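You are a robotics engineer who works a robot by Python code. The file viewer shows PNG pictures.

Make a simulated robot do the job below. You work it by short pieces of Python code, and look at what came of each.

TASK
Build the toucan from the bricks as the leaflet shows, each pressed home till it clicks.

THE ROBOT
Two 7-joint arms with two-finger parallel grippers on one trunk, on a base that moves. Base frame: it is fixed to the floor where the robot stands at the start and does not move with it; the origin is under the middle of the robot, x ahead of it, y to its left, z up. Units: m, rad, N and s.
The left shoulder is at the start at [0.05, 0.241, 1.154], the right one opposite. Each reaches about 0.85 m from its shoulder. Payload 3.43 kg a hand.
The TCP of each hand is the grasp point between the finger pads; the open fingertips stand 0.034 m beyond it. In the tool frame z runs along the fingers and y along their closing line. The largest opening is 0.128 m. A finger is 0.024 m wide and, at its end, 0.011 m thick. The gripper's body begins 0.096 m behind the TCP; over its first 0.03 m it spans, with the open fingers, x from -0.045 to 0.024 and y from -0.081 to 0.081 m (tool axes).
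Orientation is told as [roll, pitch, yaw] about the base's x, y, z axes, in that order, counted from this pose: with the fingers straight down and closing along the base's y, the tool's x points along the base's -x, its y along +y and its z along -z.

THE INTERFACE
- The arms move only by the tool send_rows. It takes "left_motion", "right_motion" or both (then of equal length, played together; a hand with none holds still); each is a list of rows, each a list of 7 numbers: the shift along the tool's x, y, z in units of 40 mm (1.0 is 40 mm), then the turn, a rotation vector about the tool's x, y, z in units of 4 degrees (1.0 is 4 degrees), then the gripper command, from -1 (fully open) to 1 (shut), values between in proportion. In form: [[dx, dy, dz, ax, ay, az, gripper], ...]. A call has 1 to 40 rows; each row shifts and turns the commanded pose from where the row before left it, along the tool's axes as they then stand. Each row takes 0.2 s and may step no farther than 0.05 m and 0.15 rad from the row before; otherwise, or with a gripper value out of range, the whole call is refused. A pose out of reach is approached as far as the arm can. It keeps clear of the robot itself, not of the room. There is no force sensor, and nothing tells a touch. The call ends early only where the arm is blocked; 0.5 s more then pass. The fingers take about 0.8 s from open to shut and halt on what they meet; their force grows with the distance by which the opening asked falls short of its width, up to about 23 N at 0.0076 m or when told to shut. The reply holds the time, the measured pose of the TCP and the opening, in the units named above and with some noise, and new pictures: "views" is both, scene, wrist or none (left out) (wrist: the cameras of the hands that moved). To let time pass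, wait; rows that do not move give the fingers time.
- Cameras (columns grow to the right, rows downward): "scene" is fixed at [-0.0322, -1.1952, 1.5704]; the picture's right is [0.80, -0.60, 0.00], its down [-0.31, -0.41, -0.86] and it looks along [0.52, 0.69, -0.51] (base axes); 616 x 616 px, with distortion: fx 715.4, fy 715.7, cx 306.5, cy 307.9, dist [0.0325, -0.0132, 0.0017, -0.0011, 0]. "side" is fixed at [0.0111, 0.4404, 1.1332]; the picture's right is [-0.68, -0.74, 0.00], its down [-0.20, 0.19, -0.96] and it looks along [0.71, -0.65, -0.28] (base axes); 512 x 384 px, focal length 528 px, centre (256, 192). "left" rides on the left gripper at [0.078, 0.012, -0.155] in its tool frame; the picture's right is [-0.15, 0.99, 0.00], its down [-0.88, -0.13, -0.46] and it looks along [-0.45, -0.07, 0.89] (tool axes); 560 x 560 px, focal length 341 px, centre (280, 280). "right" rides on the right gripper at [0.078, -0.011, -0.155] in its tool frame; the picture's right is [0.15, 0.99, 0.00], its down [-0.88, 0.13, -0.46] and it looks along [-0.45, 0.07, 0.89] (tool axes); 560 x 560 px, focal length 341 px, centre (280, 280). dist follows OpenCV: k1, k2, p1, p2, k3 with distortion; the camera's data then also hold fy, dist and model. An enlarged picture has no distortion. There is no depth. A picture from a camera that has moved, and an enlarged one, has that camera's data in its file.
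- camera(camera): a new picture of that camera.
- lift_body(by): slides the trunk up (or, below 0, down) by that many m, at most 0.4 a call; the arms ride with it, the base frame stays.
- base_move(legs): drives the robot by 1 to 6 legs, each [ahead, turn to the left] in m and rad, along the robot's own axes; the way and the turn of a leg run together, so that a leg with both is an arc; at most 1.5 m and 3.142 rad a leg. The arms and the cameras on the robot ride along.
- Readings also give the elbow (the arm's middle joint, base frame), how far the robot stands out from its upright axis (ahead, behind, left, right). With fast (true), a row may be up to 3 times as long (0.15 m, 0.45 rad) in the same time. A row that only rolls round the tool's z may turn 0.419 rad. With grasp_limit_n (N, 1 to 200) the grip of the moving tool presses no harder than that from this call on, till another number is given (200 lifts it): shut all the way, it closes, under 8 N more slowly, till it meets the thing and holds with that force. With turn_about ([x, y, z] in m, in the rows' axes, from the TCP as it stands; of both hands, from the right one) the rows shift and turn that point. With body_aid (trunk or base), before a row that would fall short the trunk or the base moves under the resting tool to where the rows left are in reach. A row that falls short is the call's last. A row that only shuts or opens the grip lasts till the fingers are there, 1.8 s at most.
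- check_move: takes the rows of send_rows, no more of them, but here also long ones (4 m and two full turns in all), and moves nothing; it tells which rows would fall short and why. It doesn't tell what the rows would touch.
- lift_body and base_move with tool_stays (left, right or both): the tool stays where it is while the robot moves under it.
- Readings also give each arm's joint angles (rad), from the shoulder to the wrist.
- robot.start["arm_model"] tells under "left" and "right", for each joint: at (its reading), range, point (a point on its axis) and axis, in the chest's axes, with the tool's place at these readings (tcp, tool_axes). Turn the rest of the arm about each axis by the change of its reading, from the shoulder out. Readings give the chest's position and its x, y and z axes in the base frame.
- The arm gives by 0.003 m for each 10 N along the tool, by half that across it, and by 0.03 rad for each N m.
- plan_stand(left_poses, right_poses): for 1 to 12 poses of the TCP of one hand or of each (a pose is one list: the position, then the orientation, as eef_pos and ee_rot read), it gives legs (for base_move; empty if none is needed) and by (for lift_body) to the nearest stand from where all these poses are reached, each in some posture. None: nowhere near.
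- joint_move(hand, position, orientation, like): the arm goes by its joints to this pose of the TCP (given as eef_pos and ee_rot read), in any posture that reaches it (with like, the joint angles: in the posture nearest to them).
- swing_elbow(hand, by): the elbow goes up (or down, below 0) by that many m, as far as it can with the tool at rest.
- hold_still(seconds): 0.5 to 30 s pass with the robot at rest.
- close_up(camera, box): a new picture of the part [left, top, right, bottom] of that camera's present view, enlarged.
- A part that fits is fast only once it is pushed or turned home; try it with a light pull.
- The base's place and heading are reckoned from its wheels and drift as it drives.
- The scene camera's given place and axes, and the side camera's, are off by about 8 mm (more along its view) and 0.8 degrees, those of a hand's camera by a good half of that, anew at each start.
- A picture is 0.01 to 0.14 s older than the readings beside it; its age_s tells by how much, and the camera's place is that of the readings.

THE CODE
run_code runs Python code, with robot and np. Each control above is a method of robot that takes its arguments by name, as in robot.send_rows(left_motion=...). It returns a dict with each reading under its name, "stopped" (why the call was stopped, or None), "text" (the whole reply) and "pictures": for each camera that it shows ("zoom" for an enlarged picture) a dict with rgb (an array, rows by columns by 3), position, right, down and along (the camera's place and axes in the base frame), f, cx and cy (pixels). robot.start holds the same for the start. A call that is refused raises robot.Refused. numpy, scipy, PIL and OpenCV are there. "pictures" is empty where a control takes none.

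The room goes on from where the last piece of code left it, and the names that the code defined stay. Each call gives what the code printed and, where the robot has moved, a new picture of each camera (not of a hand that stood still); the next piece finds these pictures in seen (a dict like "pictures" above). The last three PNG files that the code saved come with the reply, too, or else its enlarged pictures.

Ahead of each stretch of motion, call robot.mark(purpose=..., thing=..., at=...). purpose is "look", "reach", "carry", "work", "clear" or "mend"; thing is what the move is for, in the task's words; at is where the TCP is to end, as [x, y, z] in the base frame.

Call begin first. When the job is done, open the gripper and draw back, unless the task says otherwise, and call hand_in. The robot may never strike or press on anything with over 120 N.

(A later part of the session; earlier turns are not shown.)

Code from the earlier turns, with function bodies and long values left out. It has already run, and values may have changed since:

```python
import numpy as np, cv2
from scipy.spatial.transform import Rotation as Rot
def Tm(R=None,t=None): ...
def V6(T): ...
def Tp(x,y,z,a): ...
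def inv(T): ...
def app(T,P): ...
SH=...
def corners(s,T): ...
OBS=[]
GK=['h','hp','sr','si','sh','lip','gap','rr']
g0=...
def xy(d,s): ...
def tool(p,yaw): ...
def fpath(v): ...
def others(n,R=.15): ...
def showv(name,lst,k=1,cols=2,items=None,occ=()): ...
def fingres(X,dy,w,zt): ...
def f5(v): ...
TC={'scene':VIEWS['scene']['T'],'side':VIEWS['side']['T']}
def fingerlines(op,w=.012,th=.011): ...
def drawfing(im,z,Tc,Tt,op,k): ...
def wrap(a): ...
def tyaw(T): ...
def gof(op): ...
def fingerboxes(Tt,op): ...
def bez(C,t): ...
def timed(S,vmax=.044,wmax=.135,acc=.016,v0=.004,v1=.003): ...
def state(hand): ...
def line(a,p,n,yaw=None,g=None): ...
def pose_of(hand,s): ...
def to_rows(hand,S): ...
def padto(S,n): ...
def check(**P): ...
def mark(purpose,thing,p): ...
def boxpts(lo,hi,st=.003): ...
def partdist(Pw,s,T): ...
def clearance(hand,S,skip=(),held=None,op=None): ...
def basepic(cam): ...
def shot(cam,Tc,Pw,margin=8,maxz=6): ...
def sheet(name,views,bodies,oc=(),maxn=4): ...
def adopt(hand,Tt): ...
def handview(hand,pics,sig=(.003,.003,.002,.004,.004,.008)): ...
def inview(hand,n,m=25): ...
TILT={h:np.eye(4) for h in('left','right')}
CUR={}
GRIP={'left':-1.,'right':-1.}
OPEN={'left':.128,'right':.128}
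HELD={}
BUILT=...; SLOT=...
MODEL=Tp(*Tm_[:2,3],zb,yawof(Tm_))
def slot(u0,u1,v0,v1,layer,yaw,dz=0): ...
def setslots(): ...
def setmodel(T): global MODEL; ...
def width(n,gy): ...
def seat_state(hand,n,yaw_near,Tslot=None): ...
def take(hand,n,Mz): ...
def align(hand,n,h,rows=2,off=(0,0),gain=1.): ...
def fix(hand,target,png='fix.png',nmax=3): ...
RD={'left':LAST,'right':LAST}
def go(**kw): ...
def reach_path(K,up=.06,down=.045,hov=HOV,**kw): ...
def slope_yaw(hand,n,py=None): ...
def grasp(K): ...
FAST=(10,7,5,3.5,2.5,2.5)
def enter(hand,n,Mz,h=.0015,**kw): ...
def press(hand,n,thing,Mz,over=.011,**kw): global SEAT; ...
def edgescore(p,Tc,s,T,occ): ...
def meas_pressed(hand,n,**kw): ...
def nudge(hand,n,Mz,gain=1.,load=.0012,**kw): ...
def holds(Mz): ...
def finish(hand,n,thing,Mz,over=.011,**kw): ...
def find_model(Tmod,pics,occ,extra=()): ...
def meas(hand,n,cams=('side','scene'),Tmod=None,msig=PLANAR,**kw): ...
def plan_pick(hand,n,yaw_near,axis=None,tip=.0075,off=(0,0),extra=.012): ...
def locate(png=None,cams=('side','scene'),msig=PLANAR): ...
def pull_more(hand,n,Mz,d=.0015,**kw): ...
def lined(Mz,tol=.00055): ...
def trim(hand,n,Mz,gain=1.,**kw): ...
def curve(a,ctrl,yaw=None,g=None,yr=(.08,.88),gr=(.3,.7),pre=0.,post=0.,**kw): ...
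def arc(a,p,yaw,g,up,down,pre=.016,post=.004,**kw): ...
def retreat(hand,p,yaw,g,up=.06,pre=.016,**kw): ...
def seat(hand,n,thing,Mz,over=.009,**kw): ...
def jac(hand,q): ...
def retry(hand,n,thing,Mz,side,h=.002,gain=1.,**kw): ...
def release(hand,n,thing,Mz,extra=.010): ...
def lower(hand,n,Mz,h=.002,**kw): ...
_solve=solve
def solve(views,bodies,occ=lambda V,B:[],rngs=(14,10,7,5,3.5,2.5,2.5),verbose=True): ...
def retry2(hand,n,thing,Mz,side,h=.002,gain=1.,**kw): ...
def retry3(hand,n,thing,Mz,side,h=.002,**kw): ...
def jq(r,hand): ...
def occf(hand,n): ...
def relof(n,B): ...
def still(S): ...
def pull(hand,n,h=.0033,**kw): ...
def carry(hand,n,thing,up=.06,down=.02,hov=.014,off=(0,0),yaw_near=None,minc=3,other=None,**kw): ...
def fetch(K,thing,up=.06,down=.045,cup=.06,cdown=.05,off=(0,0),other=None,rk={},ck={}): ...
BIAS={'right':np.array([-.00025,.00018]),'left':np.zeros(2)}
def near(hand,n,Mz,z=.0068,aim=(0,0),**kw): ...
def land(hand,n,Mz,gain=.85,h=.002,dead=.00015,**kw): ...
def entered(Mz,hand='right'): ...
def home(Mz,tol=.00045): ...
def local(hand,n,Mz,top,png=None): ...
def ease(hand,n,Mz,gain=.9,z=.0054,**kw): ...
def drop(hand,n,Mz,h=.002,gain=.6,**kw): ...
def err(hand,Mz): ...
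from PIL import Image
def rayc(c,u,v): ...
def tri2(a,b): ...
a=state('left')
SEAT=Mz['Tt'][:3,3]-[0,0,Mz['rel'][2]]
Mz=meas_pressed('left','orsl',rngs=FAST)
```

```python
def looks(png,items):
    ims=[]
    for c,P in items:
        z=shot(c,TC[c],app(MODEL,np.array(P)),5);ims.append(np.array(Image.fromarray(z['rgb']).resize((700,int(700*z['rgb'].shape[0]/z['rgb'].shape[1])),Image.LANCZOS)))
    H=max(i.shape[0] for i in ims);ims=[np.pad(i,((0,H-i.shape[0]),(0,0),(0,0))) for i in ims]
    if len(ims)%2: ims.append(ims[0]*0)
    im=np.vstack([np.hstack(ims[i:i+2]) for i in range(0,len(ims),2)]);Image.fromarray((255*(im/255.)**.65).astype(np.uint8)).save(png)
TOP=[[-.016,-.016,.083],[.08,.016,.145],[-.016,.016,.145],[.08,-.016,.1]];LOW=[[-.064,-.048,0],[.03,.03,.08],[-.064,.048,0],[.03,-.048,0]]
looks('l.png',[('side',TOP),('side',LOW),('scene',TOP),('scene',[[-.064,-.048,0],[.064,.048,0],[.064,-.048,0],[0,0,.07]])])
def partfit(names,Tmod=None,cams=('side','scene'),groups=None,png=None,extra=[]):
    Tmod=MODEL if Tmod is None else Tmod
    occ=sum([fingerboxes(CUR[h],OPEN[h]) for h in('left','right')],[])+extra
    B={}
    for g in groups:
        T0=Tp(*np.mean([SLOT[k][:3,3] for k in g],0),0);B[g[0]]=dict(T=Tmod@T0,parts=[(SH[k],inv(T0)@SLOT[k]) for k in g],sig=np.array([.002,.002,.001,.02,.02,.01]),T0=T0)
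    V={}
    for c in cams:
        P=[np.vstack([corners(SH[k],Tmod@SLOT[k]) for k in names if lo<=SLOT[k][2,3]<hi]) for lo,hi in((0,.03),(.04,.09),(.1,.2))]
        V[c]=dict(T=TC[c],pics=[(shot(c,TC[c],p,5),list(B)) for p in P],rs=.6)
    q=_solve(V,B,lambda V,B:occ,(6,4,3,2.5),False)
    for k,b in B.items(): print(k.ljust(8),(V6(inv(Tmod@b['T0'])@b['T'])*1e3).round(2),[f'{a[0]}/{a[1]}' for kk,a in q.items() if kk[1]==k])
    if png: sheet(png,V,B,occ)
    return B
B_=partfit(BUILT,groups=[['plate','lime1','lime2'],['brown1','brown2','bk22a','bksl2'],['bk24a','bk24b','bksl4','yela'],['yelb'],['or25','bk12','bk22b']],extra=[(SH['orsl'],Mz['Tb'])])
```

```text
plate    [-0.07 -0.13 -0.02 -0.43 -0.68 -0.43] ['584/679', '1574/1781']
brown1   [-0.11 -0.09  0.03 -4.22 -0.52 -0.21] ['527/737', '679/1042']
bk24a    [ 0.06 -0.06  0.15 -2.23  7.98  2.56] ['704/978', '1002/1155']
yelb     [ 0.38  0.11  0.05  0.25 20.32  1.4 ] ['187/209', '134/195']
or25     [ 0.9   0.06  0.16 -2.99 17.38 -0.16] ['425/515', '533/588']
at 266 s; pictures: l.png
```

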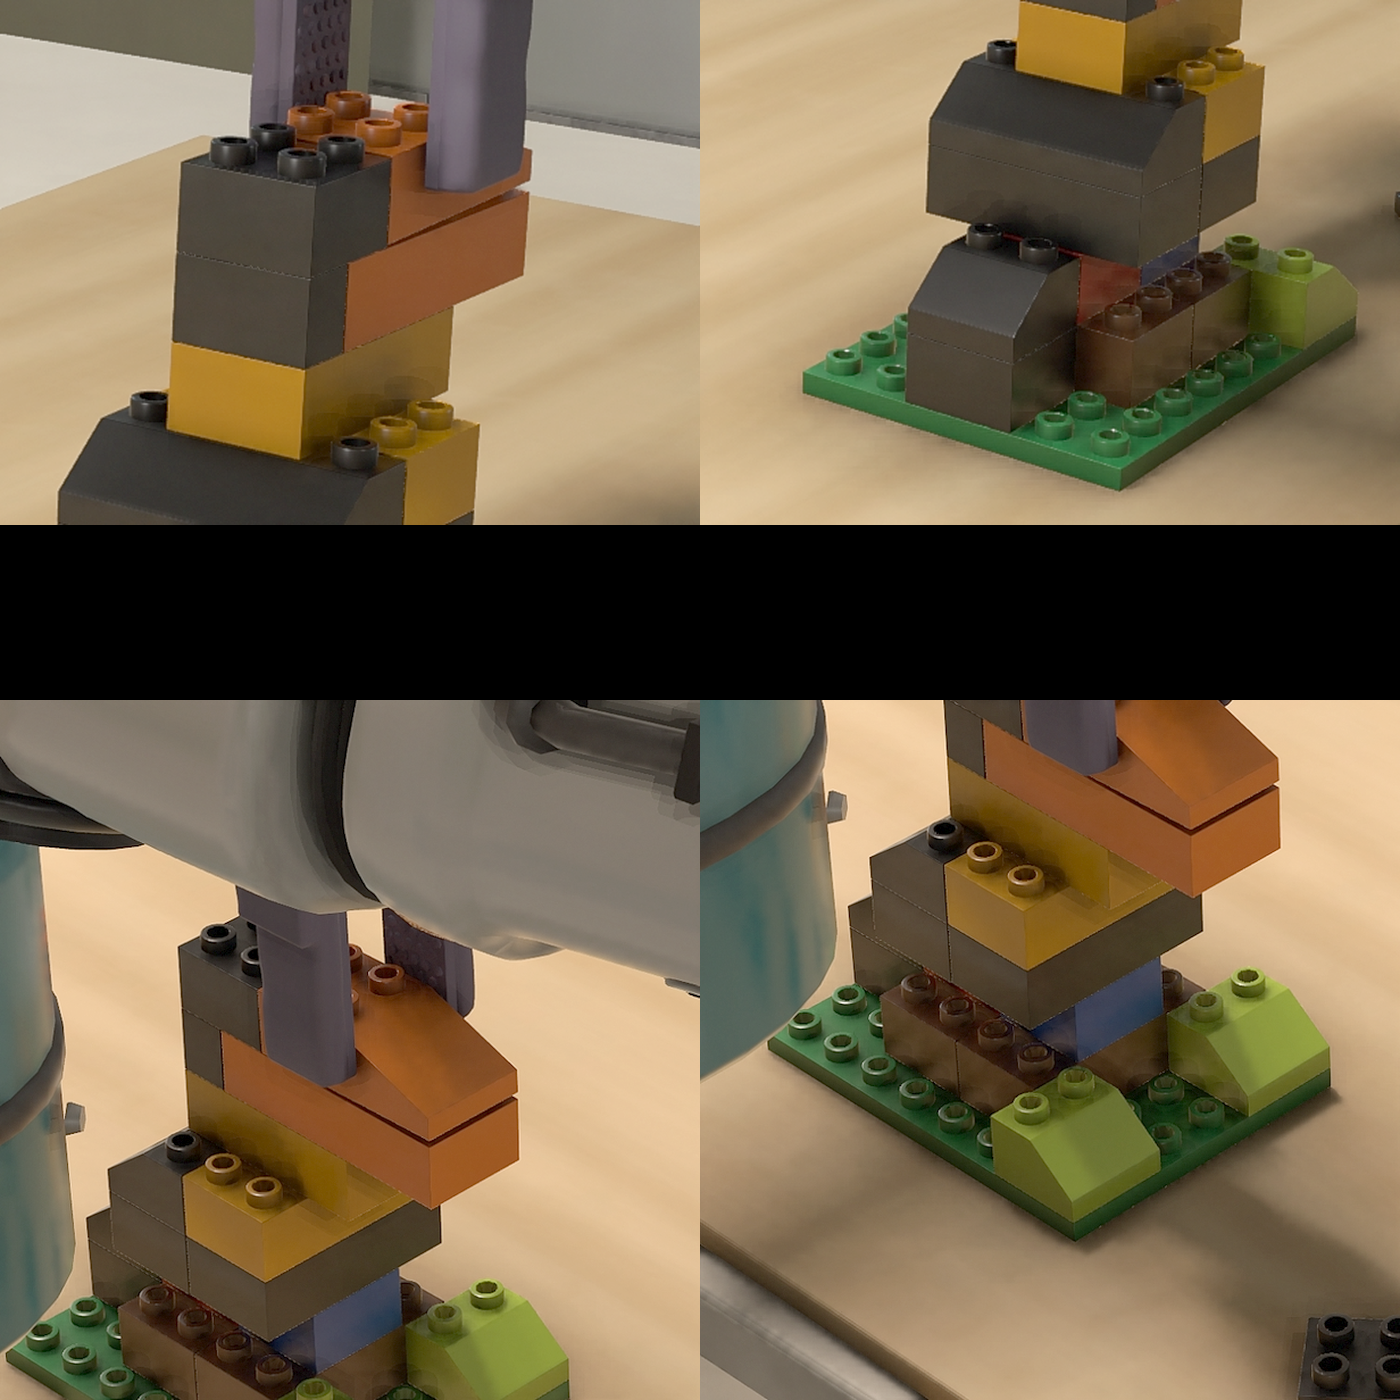

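```python
def raw(hand,rows):
    r=robot.send_rows(**{hand+'_motion':[list(map(float,x)) for x in rows]});RD['left']=RD['right']=r;print(r['t'],r['stopped'],r[hand+'_eef_pos'],r[hand+'_ee_rot'],r[hand+'_opening']);return r
def rowof(T0,T1,g=1):
    D=inv(T0)@T1;return [*(D[:3,3]/.04),*(Rot.from_matrix(D[:3,:3]).as_rotvec()/np.radians(4)),g]
print(CUR['left'].round(4),MODEL[:3,0].round(3))
D1=Tm(Rot.from_rotvec([0,-.008,0]).as_matrix(),[-.0004,0,.0008]);D2=Tm(Rot.from_rotvec([0,-.015,0]).as_matrix(),[-.0006,0,.002])
I4=np.eye(4);DD=D2
raw('left',[rowof(I4,D1),rowof(D1,D2),[0,0,0,0,0,0,1]])
Mz=meas_pressed('left','orsl',rngs=FAST);r=local('left','orsl',Mz,['or25','bk12','bk22b','yelb'])
looks('l.png',[('side',TOP),('scene',TOP)])
```

```text
[[ 0.153  -0.9882  0.      0.5494]
 [-0.9882 -0.153   0.     -0.2829]
 [ 0.      0.     -1.      0.9286]
 [ 0.      0.      0.      1.    ]] [ 0.151 -0.989 -0.   ]
267.1 None [0.5381, -0.2882, 0.9332] [-0.004, -0.005, 1.728] 0.0309
  match {'left/model': '876/1293', 'left/held': '159/236', 'side/model': '1305/2035', 'side/held': '75/129', 'scene/model': '2446/3293', 'scene/held': '42/124'}
  model moved [ 0.   -0.04  0.   -0.    0.   -0.28] 
  PART ON SLOT (u,v,z mm; mrad) [  0.26   0.09   0.53   5.36 -14.92  -5.03] 
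  slip in hand [-0.2 -0.  -0.   1.4 -0.7  0.5] origin [ 5.94  0.02 42.77] tool-cmd [-0.67  0.77  7.65]
  top vs model [ 1.36  0.15  0.21 -2.14  6.19 -0.89]  part on top [  0.     0.1   -0.02   6.74 -18.21  -5.26] {'left': '246/321', 'side': '272/463', 'scene': '388/573'}
at 267 s; pictures: scene, side, m.png, l.png
```

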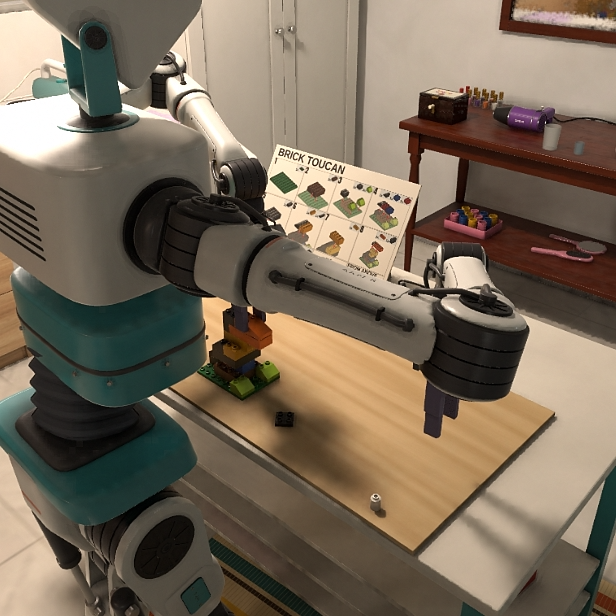

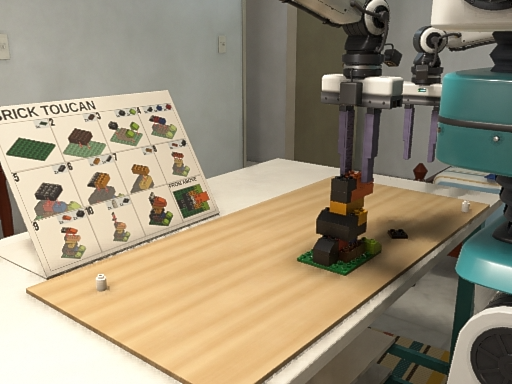

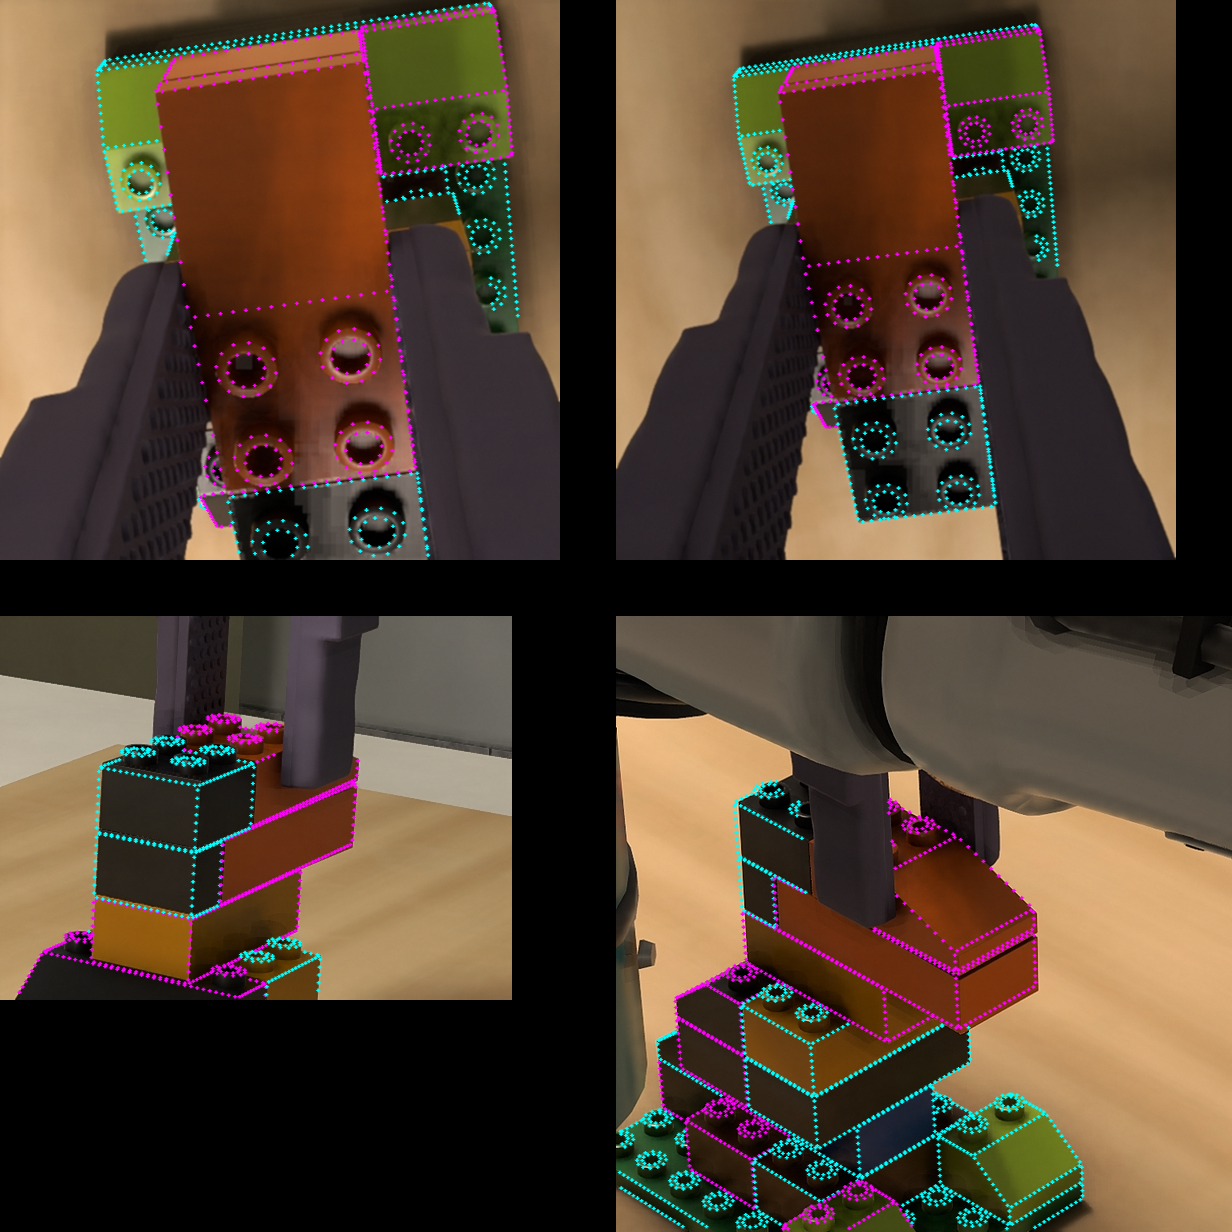

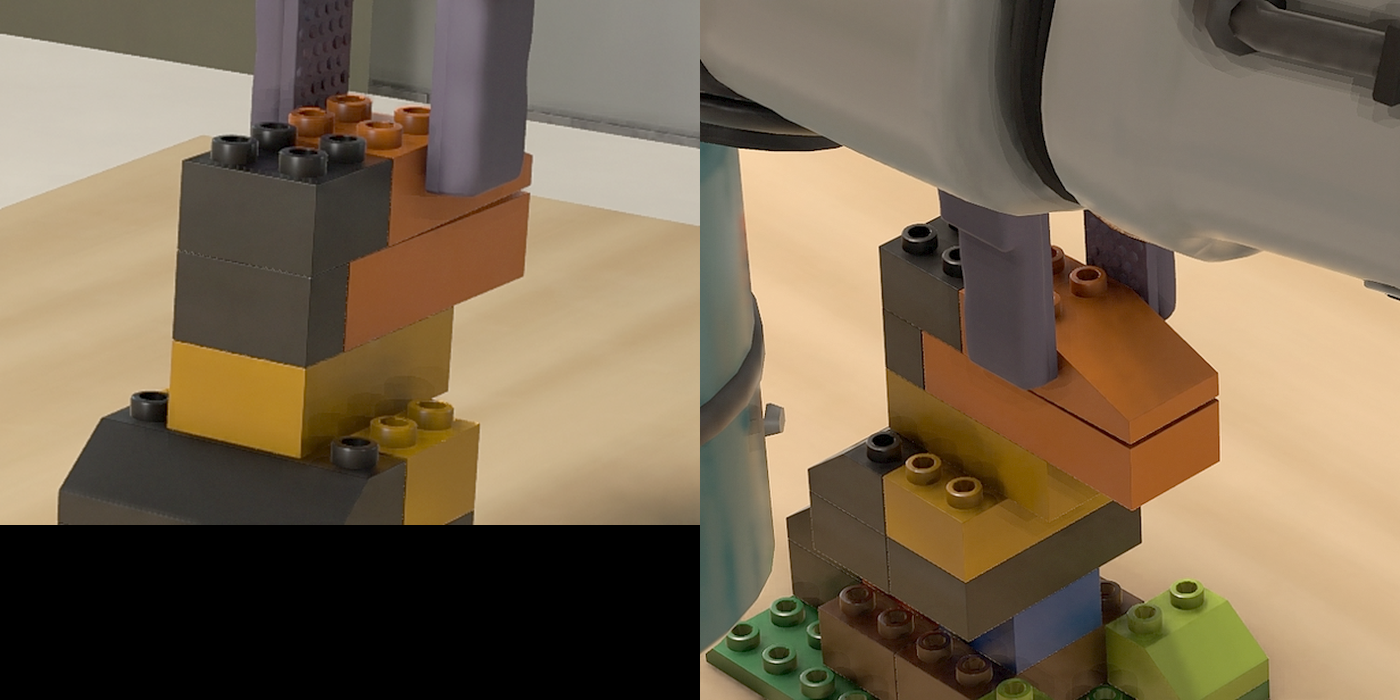

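```python
def flexfit(init,png='f.png',rngs=(8,6,4,3,2.5),cams=('side','scene')):
    """init: {group tuple: (du,dz,pitch)} about the group's mean slot"""
    occ=sum([fingerboxes(CUR[h],OPEN[h]) for h in('left','right')],[]);B={};names=sum([list(g) for g in init],[])
    for g,d in init.items():
        T0=Tp(*np.mean([SLOT[k][:3,3] for k in g],0),0)
        D=d if isinstance(d,np.ndarray) else Tm(Rot.from_rotvec([0,d[2],0]).as_matrix(),[d[0],0,d[1]])
        B[g[0]]=dict(T=MODEL@T0@D,parts=[(SH[k],inv(T0)@SLOT[k]) for k in g],sig=np.array([.003,.002,.002,.01,.04,.01]),T0=T0,g=g)
    V={}
    for c in cams:
        P=[np.vstack([corners(SH[k],MODEL@SLOT[k]) for k in names if lo<=SLOT[k][2,3]<hi]) for lo,hi in((0,.03),(.04,.09),(.1,.2))]
        V[c]=dict(T=TC[c],pics=[(shot(c,TC[c],p,5),list(B)) for p in P],rs=.6)
    q=_solve(V,B,lambda V,B:occ,rngs,False);out={}
    for k,b in B.items():
        out[b['g']]=inv(MODEL@b['T0'])@b['T'];print(k.ljust(8),(V6(out[b['g']])*1e3).round(2),[f'{a[0]}/{a[1]}' for kk,a in q.items() if kk[1]==k])
    if png: sheet(png,{c:dict(T=v['T'],pics=v['pics'][1:]) for c,v in V.items()},B,occ)
    if 'orsl' in B and 'or25' in B:
        Tor=B['or25']['T']@inv(B['or25']['T0'])@SLOT['orsl'];D=inv(Tor)@B['orsl']['T'];print('slope on beak',(V6(D)*1e3).round(2),'gaps',(app(D,np.array([[-.032,0,0],[.032,0,0]]))[:,2]*1e3).round(2))
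    return out
G=flexfit({('plate','lime1','lime2'):(0,0,0),('brown1','brown2','bk22a','bksl2'):(0,0,0),('bk24a','bk24b','bksl4','yela'):(.0001,.00015,.01),('yelb',):(.0005,.0001,.023),('or25','bk12','bk22b'):(.0011,.0002,.022),('orsl',):(.0013,.0003,0.)})
```

```text
plate    [-0.05 -0.12 -0.01 -0.36 -0.47 -0.32] ['597/679', '1588/1781']
brown1   [-0.08 -0.09  0.05 -4.07 -0.65 -0.26] ['540/738', '670/1039']
bk24a    [ 0.11 -0.05  0.15 -2.44  8.74  3.14] ['660/944', '1002/1158']
yelb     [ 0.46  0.12  0.12 -3.6  28.06  1.78] ['190/216', '143/240']
or25     [ 1.15  0.09  0.26 -1.53 23.3  -0.09] ['428/524', '534/585']
orsl     [1.49 0.12 0.05 2.37 6.75 0.83] ['101/117', '273/329']
slope on beak [  0.03   0.01   0.66   3.89 -16.55   0.95] gaps [0.13 1.19]
at 267 s; pictures: f.png
```

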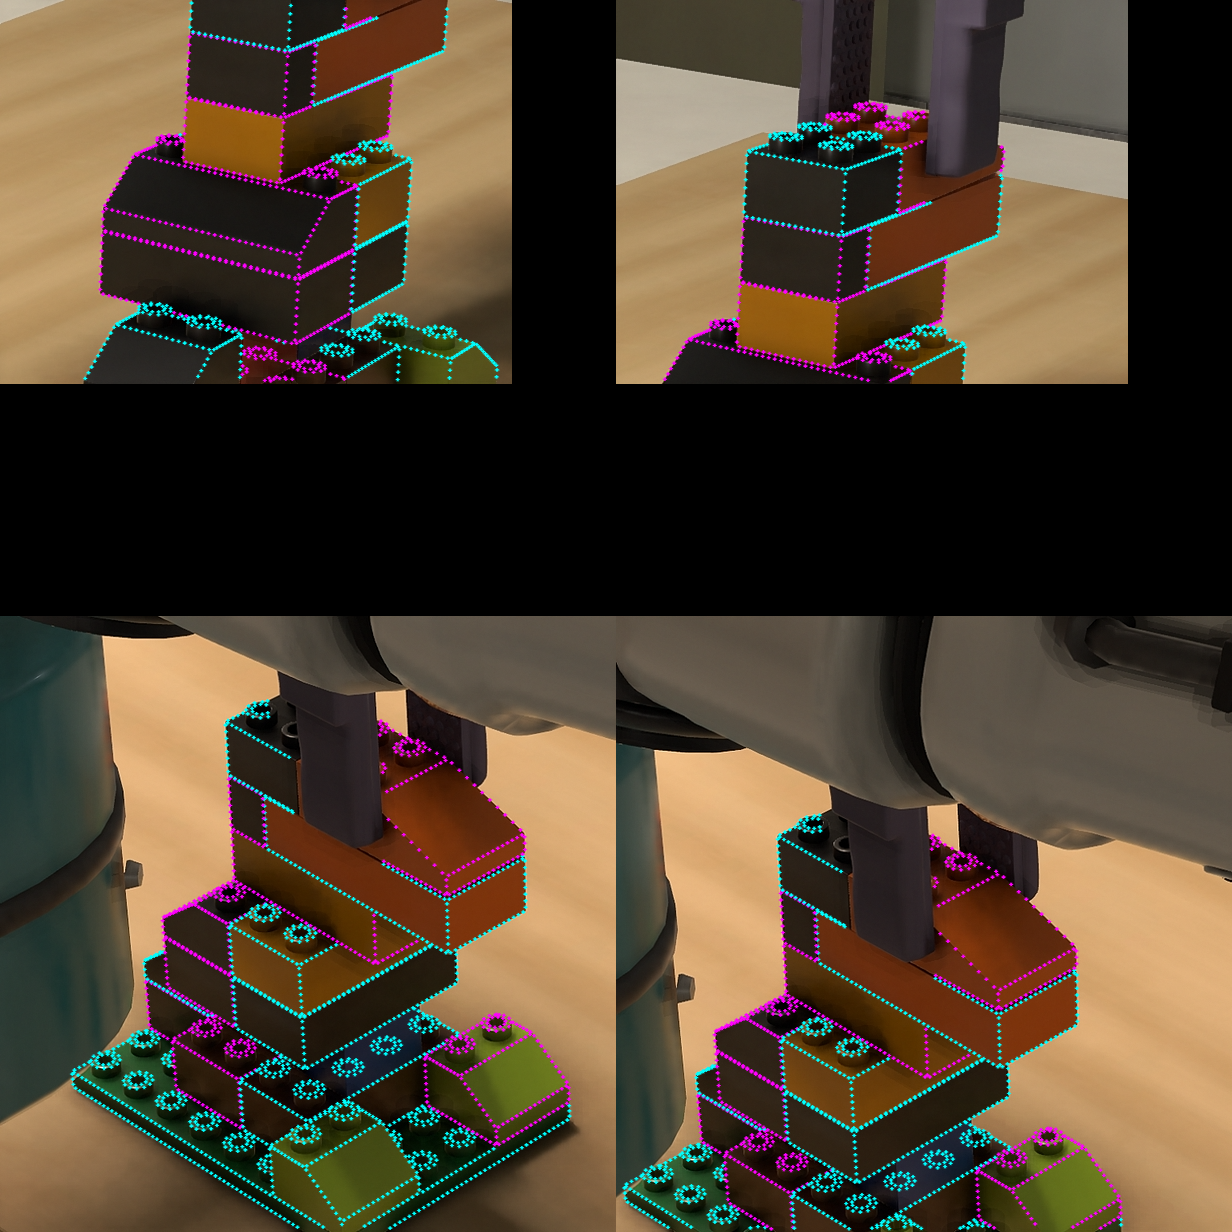

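```python
D3=Tm(Rot.from_rotvec([0,-.020,0]).as_matrix(),[-.0015,0,.002]);D4=Tm(Rot.from_rotvec([0,-.025,0]).as_matrix(),[-.0022,0,.002])
raw('left',[rowof(DD,D3),rowof(D3,D4),[0,0,0,0,0,0,1]]);DD=D4
G=flexfit(G)
```

```text
267.8 None [0.5382, -0.2882, 0.9331] [-0.003, -0.009, 1.728] 0.0309
Traceback (most recent call last):
  File "code124", line 3, in <module>
    G=flexfit(G)
  File "code123", line 10, in flexfit
    P=[np.vstack([corners(SH[k],MODEL@SLOT[k]) for k in names if lo<=SLOT[k][2,3]<hi]) for lo,hi in((0,.03),(.04,.09),(.1,.2))]
                  ~~~~~~~^^^^^^^^^^^^^^^^^^^^^
  File "code9", line 15, in corners
    prof,b,h,st=geom(s);a=prof[1,0]
                ~~~~^^^
KeyError: 'p'
at 268 s; pictures: scene, side
```

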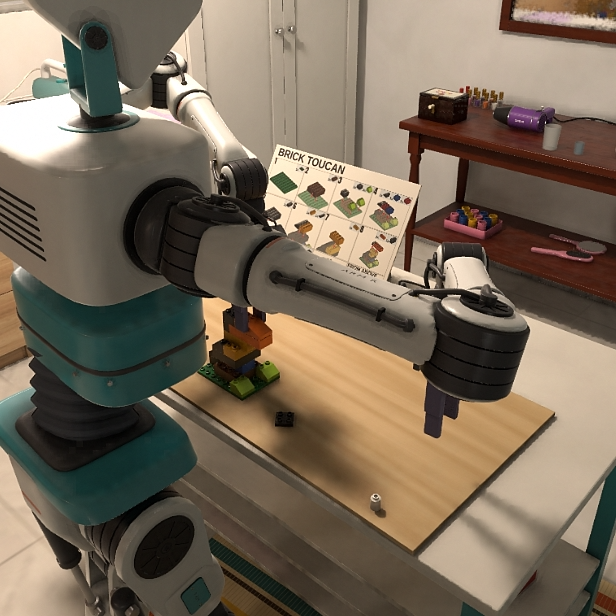

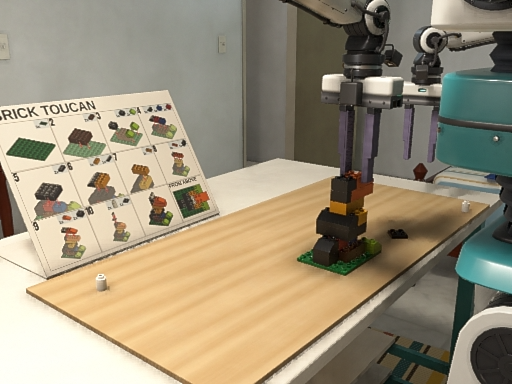

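```python
import linecache,re,gc
FLEX=G
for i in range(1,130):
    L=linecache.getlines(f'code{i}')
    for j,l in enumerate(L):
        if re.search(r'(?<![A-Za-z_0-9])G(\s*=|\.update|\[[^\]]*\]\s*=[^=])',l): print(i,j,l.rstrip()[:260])
cands=[o for o in gc.get_objects() if isinstance(o,dict) and 'p' in o and 3<len(o)<20 and all(isinstance(v,(int,float,np.floating)) for v in o.values())]
print(cands)
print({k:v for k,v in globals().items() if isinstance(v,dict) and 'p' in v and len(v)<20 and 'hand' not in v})
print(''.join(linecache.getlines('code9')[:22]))
```

```text
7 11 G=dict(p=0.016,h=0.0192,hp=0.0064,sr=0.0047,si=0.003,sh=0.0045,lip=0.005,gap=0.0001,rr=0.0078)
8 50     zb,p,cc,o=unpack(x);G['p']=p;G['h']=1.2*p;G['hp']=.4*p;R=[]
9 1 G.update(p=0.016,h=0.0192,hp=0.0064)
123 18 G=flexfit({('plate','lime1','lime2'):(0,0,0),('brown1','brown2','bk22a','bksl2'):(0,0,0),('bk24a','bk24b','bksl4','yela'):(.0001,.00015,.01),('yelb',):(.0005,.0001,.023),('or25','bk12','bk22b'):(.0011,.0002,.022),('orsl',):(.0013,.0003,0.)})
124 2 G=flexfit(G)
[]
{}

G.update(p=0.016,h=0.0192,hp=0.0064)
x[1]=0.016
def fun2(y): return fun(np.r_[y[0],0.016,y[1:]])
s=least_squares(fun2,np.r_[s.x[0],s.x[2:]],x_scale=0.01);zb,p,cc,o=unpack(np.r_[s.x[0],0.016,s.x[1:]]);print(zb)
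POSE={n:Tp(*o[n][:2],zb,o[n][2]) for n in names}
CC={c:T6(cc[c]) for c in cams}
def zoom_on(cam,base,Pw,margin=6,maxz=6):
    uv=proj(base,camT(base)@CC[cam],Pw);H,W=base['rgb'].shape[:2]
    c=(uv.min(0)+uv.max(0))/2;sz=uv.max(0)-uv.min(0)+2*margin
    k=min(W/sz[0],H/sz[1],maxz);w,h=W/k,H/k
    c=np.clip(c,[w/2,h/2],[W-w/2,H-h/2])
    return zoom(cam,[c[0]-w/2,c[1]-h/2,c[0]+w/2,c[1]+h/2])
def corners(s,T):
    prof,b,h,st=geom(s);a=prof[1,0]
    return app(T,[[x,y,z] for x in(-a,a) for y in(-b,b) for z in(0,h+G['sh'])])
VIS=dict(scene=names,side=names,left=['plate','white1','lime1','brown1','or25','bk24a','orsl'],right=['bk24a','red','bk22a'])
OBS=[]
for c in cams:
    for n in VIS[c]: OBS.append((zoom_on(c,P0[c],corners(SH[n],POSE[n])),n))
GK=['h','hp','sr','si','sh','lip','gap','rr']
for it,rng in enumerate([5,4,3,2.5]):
at 268 s; pictures: none, as the robot has not moved
```

```python
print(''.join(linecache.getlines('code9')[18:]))
print(globals().get('g0'),type(globals().get('s')),getattr(globals().get('s'),'x',[0])[-8:],len(OBS))
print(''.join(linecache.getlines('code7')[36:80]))
used=set()
def names_of(c):
    o=set(c.co_names)
    for k in c.co_consts:
        if hasattr(k,'co_names'): o|=names_of(k)
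    return o
import types
for k,v in list(globals().items()):
    if isinstance(v,types.FunctionType) and v.__globals__ is globals():
        hit=names_of(v.__code__)&{'D1','D2','D3','D4','I4','DD','TOP','LOW','B_','r','a','p','y','hand','n','thing','zs','o','d','tr','br','bl','nrm','pts','ims','M1','M2','M3','V','B','q','am','c','f','k','t0','i','M','up','down','S','PR','SL','SR','L','j','l'}
        if hit: print(k,hit)
```

```text
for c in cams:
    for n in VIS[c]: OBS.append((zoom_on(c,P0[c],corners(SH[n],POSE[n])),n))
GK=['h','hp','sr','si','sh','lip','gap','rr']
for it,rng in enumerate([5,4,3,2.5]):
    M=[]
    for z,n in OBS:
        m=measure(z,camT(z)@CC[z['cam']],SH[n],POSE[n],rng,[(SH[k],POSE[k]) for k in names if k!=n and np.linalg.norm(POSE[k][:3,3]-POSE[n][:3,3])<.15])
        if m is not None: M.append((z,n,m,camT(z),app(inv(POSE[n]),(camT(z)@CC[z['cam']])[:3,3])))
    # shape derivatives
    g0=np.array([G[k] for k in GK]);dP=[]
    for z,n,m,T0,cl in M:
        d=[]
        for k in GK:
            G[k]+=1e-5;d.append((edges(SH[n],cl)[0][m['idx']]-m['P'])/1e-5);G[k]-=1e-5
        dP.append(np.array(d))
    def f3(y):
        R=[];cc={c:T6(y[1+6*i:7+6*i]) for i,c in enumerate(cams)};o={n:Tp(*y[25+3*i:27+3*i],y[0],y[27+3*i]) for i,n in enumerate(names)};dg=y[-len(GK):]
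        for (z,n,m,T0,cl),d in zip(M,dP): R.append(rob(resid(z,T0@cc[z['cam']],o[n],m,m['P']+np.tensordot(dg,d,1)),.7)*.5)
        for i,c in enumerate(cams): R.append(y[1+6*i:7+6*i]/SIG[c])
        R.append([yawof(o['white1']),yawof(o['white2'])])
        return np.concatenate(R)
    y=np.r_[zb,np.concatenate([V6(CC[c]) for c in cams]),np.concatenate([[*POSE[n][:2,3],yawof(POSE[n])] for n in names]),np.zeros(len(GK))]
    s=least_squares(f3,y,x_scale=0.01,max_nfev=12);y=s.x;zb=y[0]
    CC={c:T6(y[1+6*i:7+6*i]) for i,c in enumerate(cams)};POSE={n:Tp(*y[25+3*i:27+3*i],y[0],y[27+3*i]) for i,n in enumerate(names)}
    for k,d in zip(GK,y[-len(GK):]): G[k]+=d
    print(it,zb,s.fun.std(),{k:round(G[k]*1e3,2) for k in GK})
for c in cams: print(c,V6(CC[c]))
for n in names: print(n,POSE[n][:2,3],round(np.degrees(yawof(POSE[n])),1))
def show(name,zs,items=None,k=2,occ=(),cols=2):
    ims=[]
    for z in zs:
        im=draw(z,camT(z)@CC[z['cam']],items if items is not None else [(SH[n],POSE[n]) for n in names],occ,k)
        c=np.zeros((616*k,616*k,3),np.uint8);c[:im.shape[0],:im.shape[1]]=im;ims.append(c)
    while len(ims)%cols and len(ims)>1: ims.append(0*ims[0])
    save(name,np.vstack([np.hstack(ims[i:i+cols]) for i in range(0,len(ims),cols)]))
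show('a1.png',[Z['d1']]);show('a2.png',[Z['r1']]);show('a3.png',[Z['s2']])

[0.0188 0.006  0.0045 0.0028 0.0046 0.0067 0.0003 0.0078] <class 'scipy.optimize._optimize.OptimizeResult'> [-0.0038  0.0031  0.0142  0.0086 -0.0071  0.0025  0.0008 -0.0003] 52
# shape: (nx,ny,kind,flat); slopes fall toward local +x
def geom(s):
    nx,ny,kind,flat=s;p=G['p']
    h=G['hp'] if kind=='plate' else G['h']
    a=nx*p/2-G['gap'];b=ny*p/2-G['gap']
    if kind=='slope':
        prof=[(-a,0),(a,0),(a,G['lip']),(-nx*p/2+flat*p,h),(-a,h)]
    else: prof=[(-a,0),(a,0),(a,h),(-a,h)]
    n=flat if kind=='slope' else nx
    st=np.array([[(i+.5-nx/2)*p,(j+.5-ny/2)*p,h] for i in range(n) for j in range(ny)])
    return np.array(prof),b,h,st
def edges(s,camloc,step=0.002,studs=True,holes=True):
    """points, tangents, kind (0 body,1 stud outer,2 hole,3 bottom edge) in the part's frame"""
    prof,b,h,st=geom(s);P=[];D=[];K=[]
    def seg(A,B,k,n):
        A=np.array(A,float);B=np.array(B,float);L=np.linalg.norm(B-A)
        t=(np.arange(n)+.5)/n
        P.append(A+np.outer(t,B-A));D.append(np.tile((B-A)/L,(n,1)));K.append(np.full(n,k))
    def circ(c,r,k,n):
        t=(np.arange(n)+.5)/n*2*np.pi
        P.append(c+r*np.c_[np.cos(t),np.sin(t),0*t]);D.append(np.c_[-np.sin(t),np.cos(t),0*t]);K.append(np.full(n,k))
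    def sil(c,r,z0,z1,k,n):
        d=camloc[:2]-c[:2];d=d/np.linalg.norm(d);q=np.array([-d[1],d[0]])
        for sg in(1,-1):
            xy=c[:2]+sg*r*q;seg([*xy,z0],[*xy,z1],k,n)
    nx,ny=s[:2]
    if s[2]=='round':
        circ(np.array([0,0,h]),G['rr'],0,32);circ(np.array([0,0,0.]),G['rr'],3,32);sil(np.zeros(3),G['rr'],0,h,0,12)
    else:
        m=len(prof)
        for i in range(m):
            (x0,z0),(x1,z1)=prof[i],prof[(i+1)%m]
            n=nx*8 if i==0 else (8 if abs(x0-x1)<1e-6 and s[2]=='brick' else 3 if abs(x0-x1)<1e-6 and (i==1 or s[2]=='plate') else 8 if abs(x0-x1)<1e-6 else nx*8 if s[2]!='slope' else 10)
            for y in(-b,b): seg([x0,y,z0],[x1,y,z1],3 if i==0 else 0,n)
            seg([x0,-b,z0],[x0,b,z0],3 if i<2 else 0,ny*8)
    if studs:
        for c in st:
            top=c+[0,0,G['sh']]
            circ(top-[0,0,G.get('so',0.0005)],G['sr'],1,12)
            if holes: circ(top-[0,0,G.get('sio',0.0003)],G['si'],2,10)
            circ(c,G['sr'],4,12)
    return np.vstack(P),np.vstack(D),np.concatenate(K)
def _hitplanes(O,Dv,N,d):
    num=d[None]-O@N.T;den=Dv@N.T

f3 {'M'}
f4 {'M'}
at 268 s; pictures: none, as the robot has not moved
```

```python
G=dict(p=.016,**{k:float(v) for k,v in zip(GK,g0)});print({k:round(v*1e3,3) for k,v in G.items()});G['gap']=(.032-0.03137742574727679)/2;print(G['gap'])
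FLEX=flexfit(FLEX);looks('l.png',[('side',TOP),('scene',TOP)])
```

```text
{'p': 16.0, 'h': 18.783, 'hp': 6.021, 'sr': 4.495, 'si': 2.842, 'sh': 4.569, 'lip': 6.653, 'gap': 0.313, 'rr': 7.764}
0.0003112871263616056
plate    [-0.06 -0.11 -0.   -0.44 -0.43 -0.16] ['597/679', '1574/1788']
brown1   [-0.08 -0.08  0.05 -4.53 -0.88 -0.4 ] ['536/737', '629/997']
bk24a    [ 0.1  -0.03  0.16 -2.77  8.33  3.69] ['668/947', '986/1158']
yelb     [ 0.43  0.13  0.07 -2.43 28.59  2.17] ['161/190', '108/171']
or25     [ 1.12  0.13  0.29 -1.92 23.65 -0.  ] ['426/524', '525/585']
orsl     [ 1.37  0.23 -0.05  2.78 10.57  1.13] ['109/124', '275/329']
slope on beak [ -0.05   0.08   0.54   4.69 -13.08   1.18] gaps [0.12 0.96]
at 268 s; pictures: f.png, l.png
```

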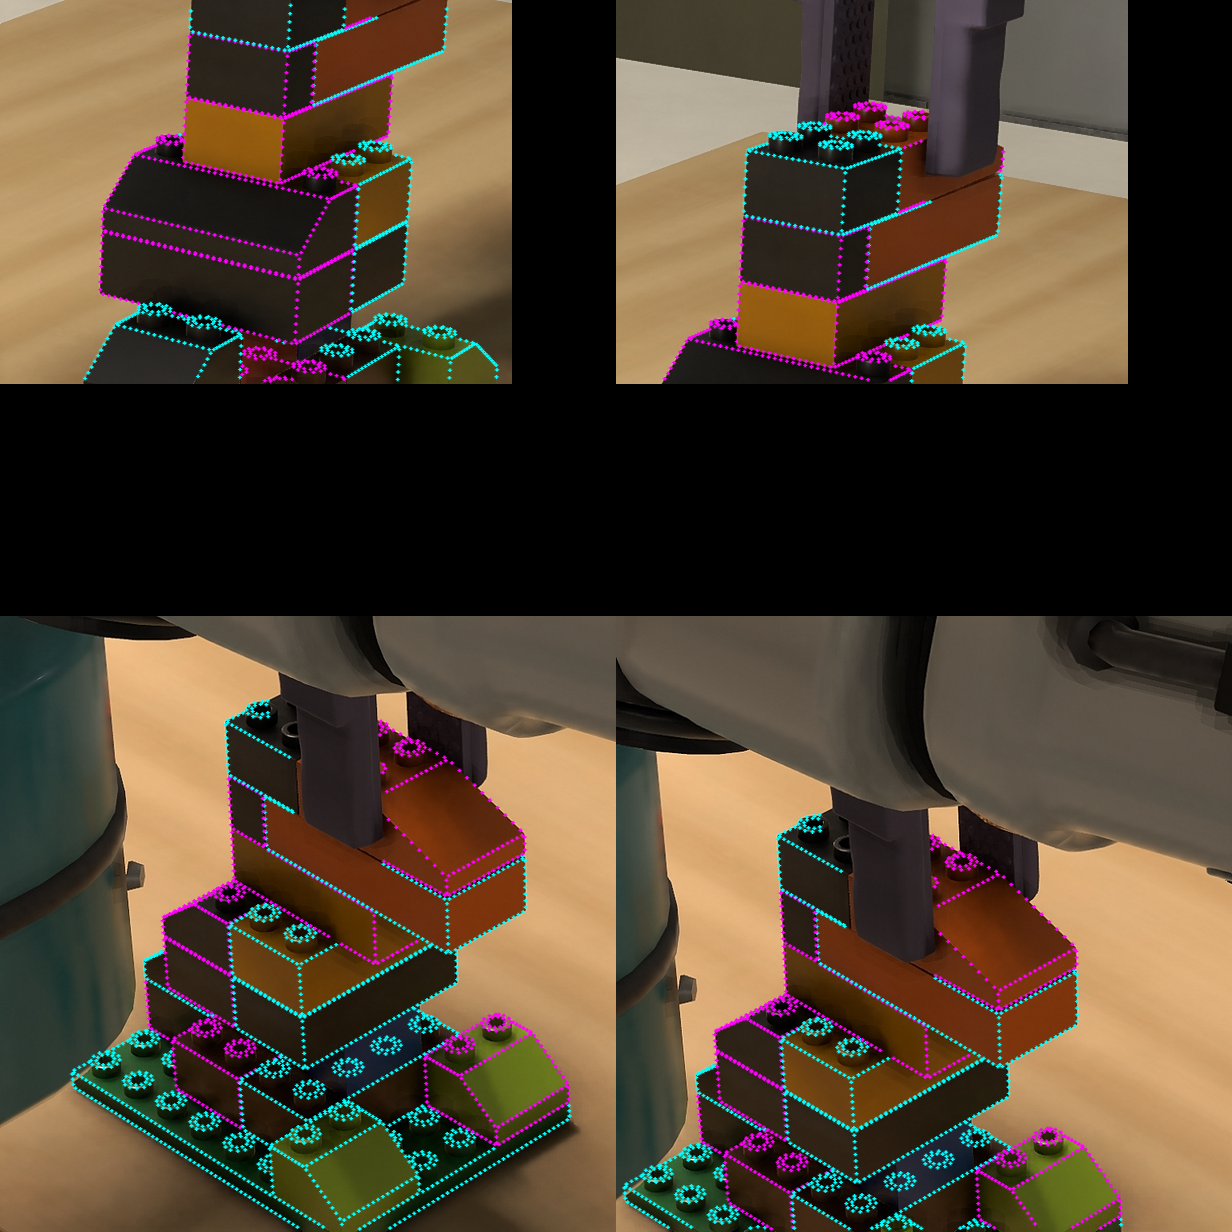

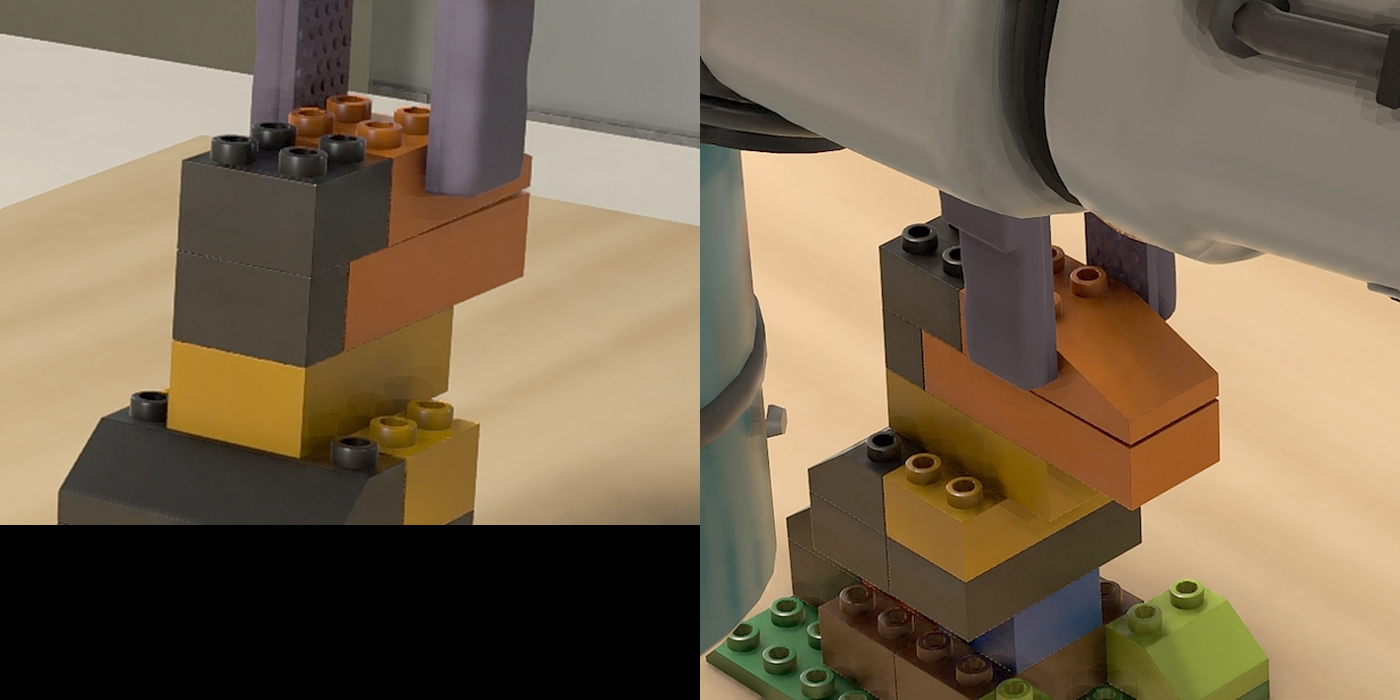

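```python
D5=Tm(Rot.from_rotvec([0,-.034,0]).as_matrix(),[-.0021,0,.0024]);D6=Tm(Rot.from_rotvec([0,-.043,0]).as_matrix(),[-.0020,0,.0028])
raw('left',[rowof(DD,D5),rowof(D5,D6),[0,0,0,0,0,0,1]]);DD=D6
FLEX[('orsl',)]=FLEX[('orsl',)]@Tm(Rot.from_rotvec([0,.008,0]).as_matrix(),[0,0,-.0002])
FLEX=flexfit(FLEX,png=None);looks('l.png',[('side',TOP),('scene',TOP)])
```

```text
268.7 None [0.5371, -0.2882, 0.9335] [-0.002, -0.032, 1.729] 0.0309
plate    [-0.08 -0.1   0.01 -0.59 -0.57 -0.3 ] ['588/679', '1575/1788']
brown1   [-0.12 -0.06  0.05 -4.16 -0.81 -0.41] ['538/738', '647/997']
bk24a    [ 0.05 -0.03  0.17 -3.05  8.04  3.91] ['667/945', '963/1158']
yelb     [ 0.37  0.16  0.1  -5.3  29.43  2.32] ['191/214', '141/237']
or25     [ 1.07  0.14  0.31 -1.4  24.26 -0.06] ['424/524', '529/582']
orsl     [ 1.3   0.24 -0.22  2.56 16.95  1.4 ] ['106/122', '272/329']
slope on beak [-0.08  0.08  0.38  3.94 -7.31  1.49] gaps [0.14 0.61]
at 269 s; pictures: scene, side, l.png
```

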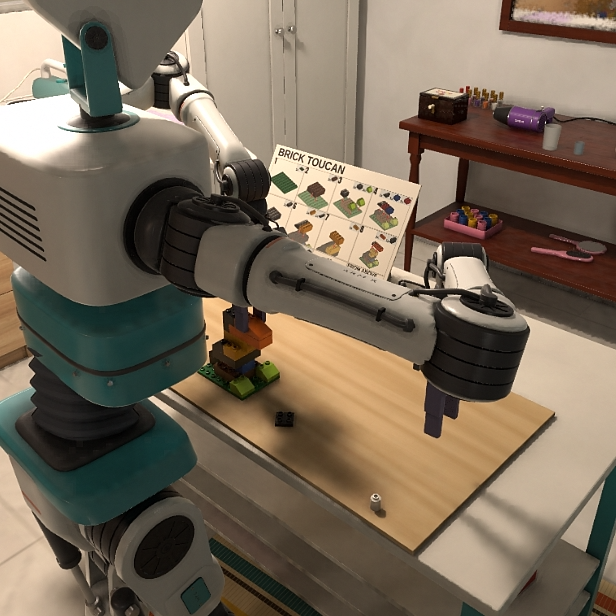

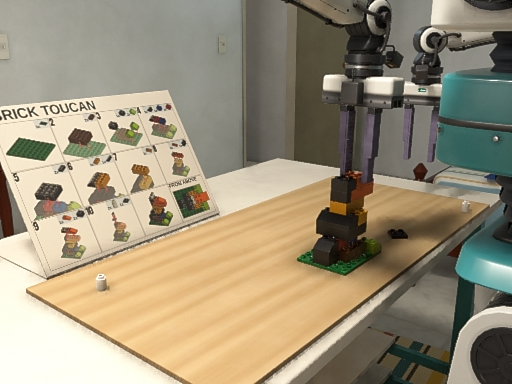

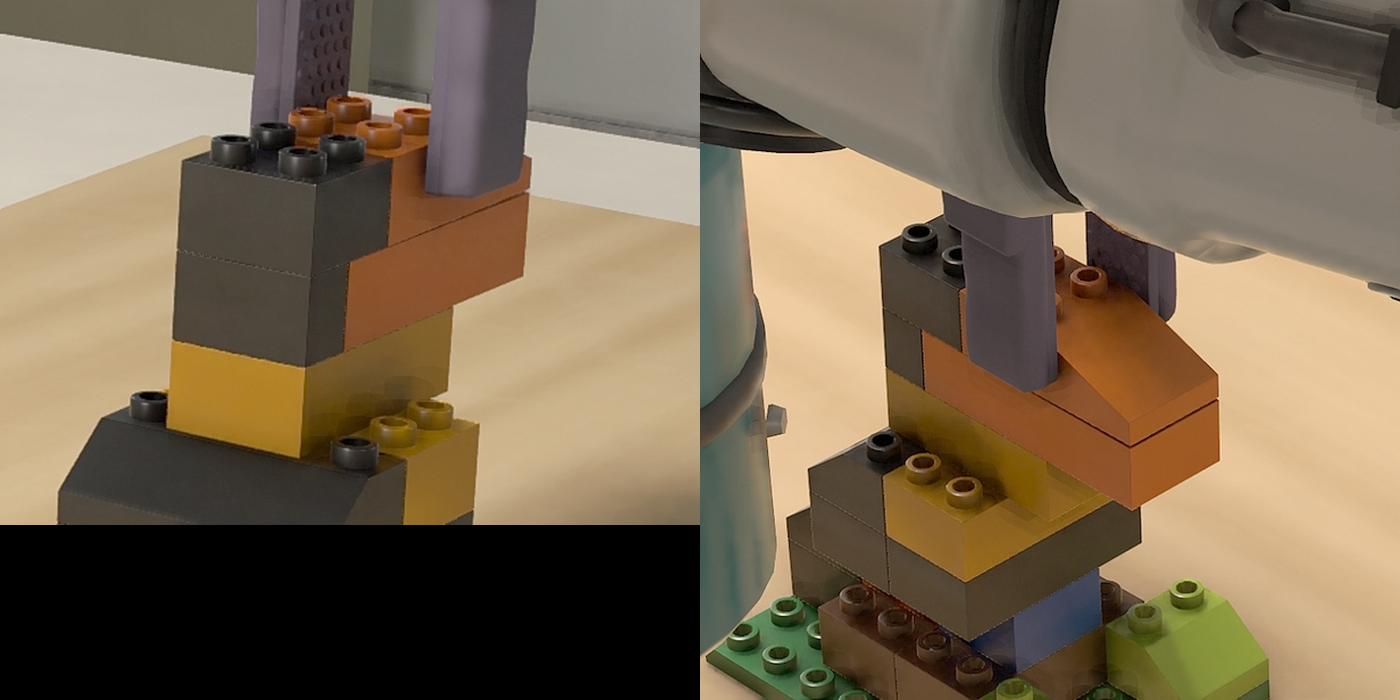

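```python
mark('work','orange slope',SEAT+MODEL[:3,:3]@[.011,0,-.005])
Ry_=lambda t:Rot.from_rotvec([0,-t,0]).as_matrix()
Ua=Tm(Ry_(.040),[0.0002,0,-.002]);Ub=Tm(Ry_(.036),[.0024,0,-.0069]);go_=gof(.0314+.007)
raw('left',[rowof(DD,Ua),rowof(Ua,Ub)]);raw('left',[[0,0,0,0,0,0,go_]])
Uc=Tm(Ry_(.018),[.007,0,-.0045]);Ud=Tm(None,[.0113,0,-.0019])
r=raw('left',[rowof(Ub,Uc,go_),rowof(Uc,Ud,go_),[0,0,0,0,0,0,go_]]);CUR['left']=CUR['left']@Ud;GRIP['left']=go_;OPEN['left']=r['left_opening'];DD=I4
print(state('left'),(inv(MODEL)@CUR['left'])[:3,3].round(4))
FLEX=flexfit(FLEX,png=None);looks('l.png',[('side',TOP),('scene',TOP)])
```

```text
269.6 None [0.539, -0.2875, 0.9335] [-0.001, -0.034, 1.729] 0.0309
270.3 None [0.539, -0.2876, 0.9339] [-0.001, -0.034, 1.729] 0.0389
271.1 None [0.5395, -0.2971, 0.9272] [0.001, 0.004, 1.729] 0.0389
[ 0.5512 -0.294   0.9305  1.7244  0.4   ] [0.0541 0.0004 0.1591]
plate    [-0.85  0.56  0.01 -0.46 -0.57 -0.42] ['591/679', '1592/1811']
brown1   [-0.86  0.58  0.07 -4.14 -1.3  -0.86] ['532/734', '653/999']
bk24a    [-0.75  0.65  0.21 -4.04  5.37  3.61] ['650/945', '973/1152']
yelb     [-0.57  0.83  0.13 -5.91 27.07  1.97] ['183/208', '174/222']
or25     [ 0.06  0.88  0.39 -2.25 20.27 -0.03] ['442/540', '550/615']
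orsl     [ 0.21  0.99  0.    1.68 13.51  2.47] ['136/158', '255/307']
slope on beak [-0.11  0.09  0.37  3.9  -6.77  2.52] gaps [0.15 0.58]
at 271 s; pictures: scene, left, side, l.png
```

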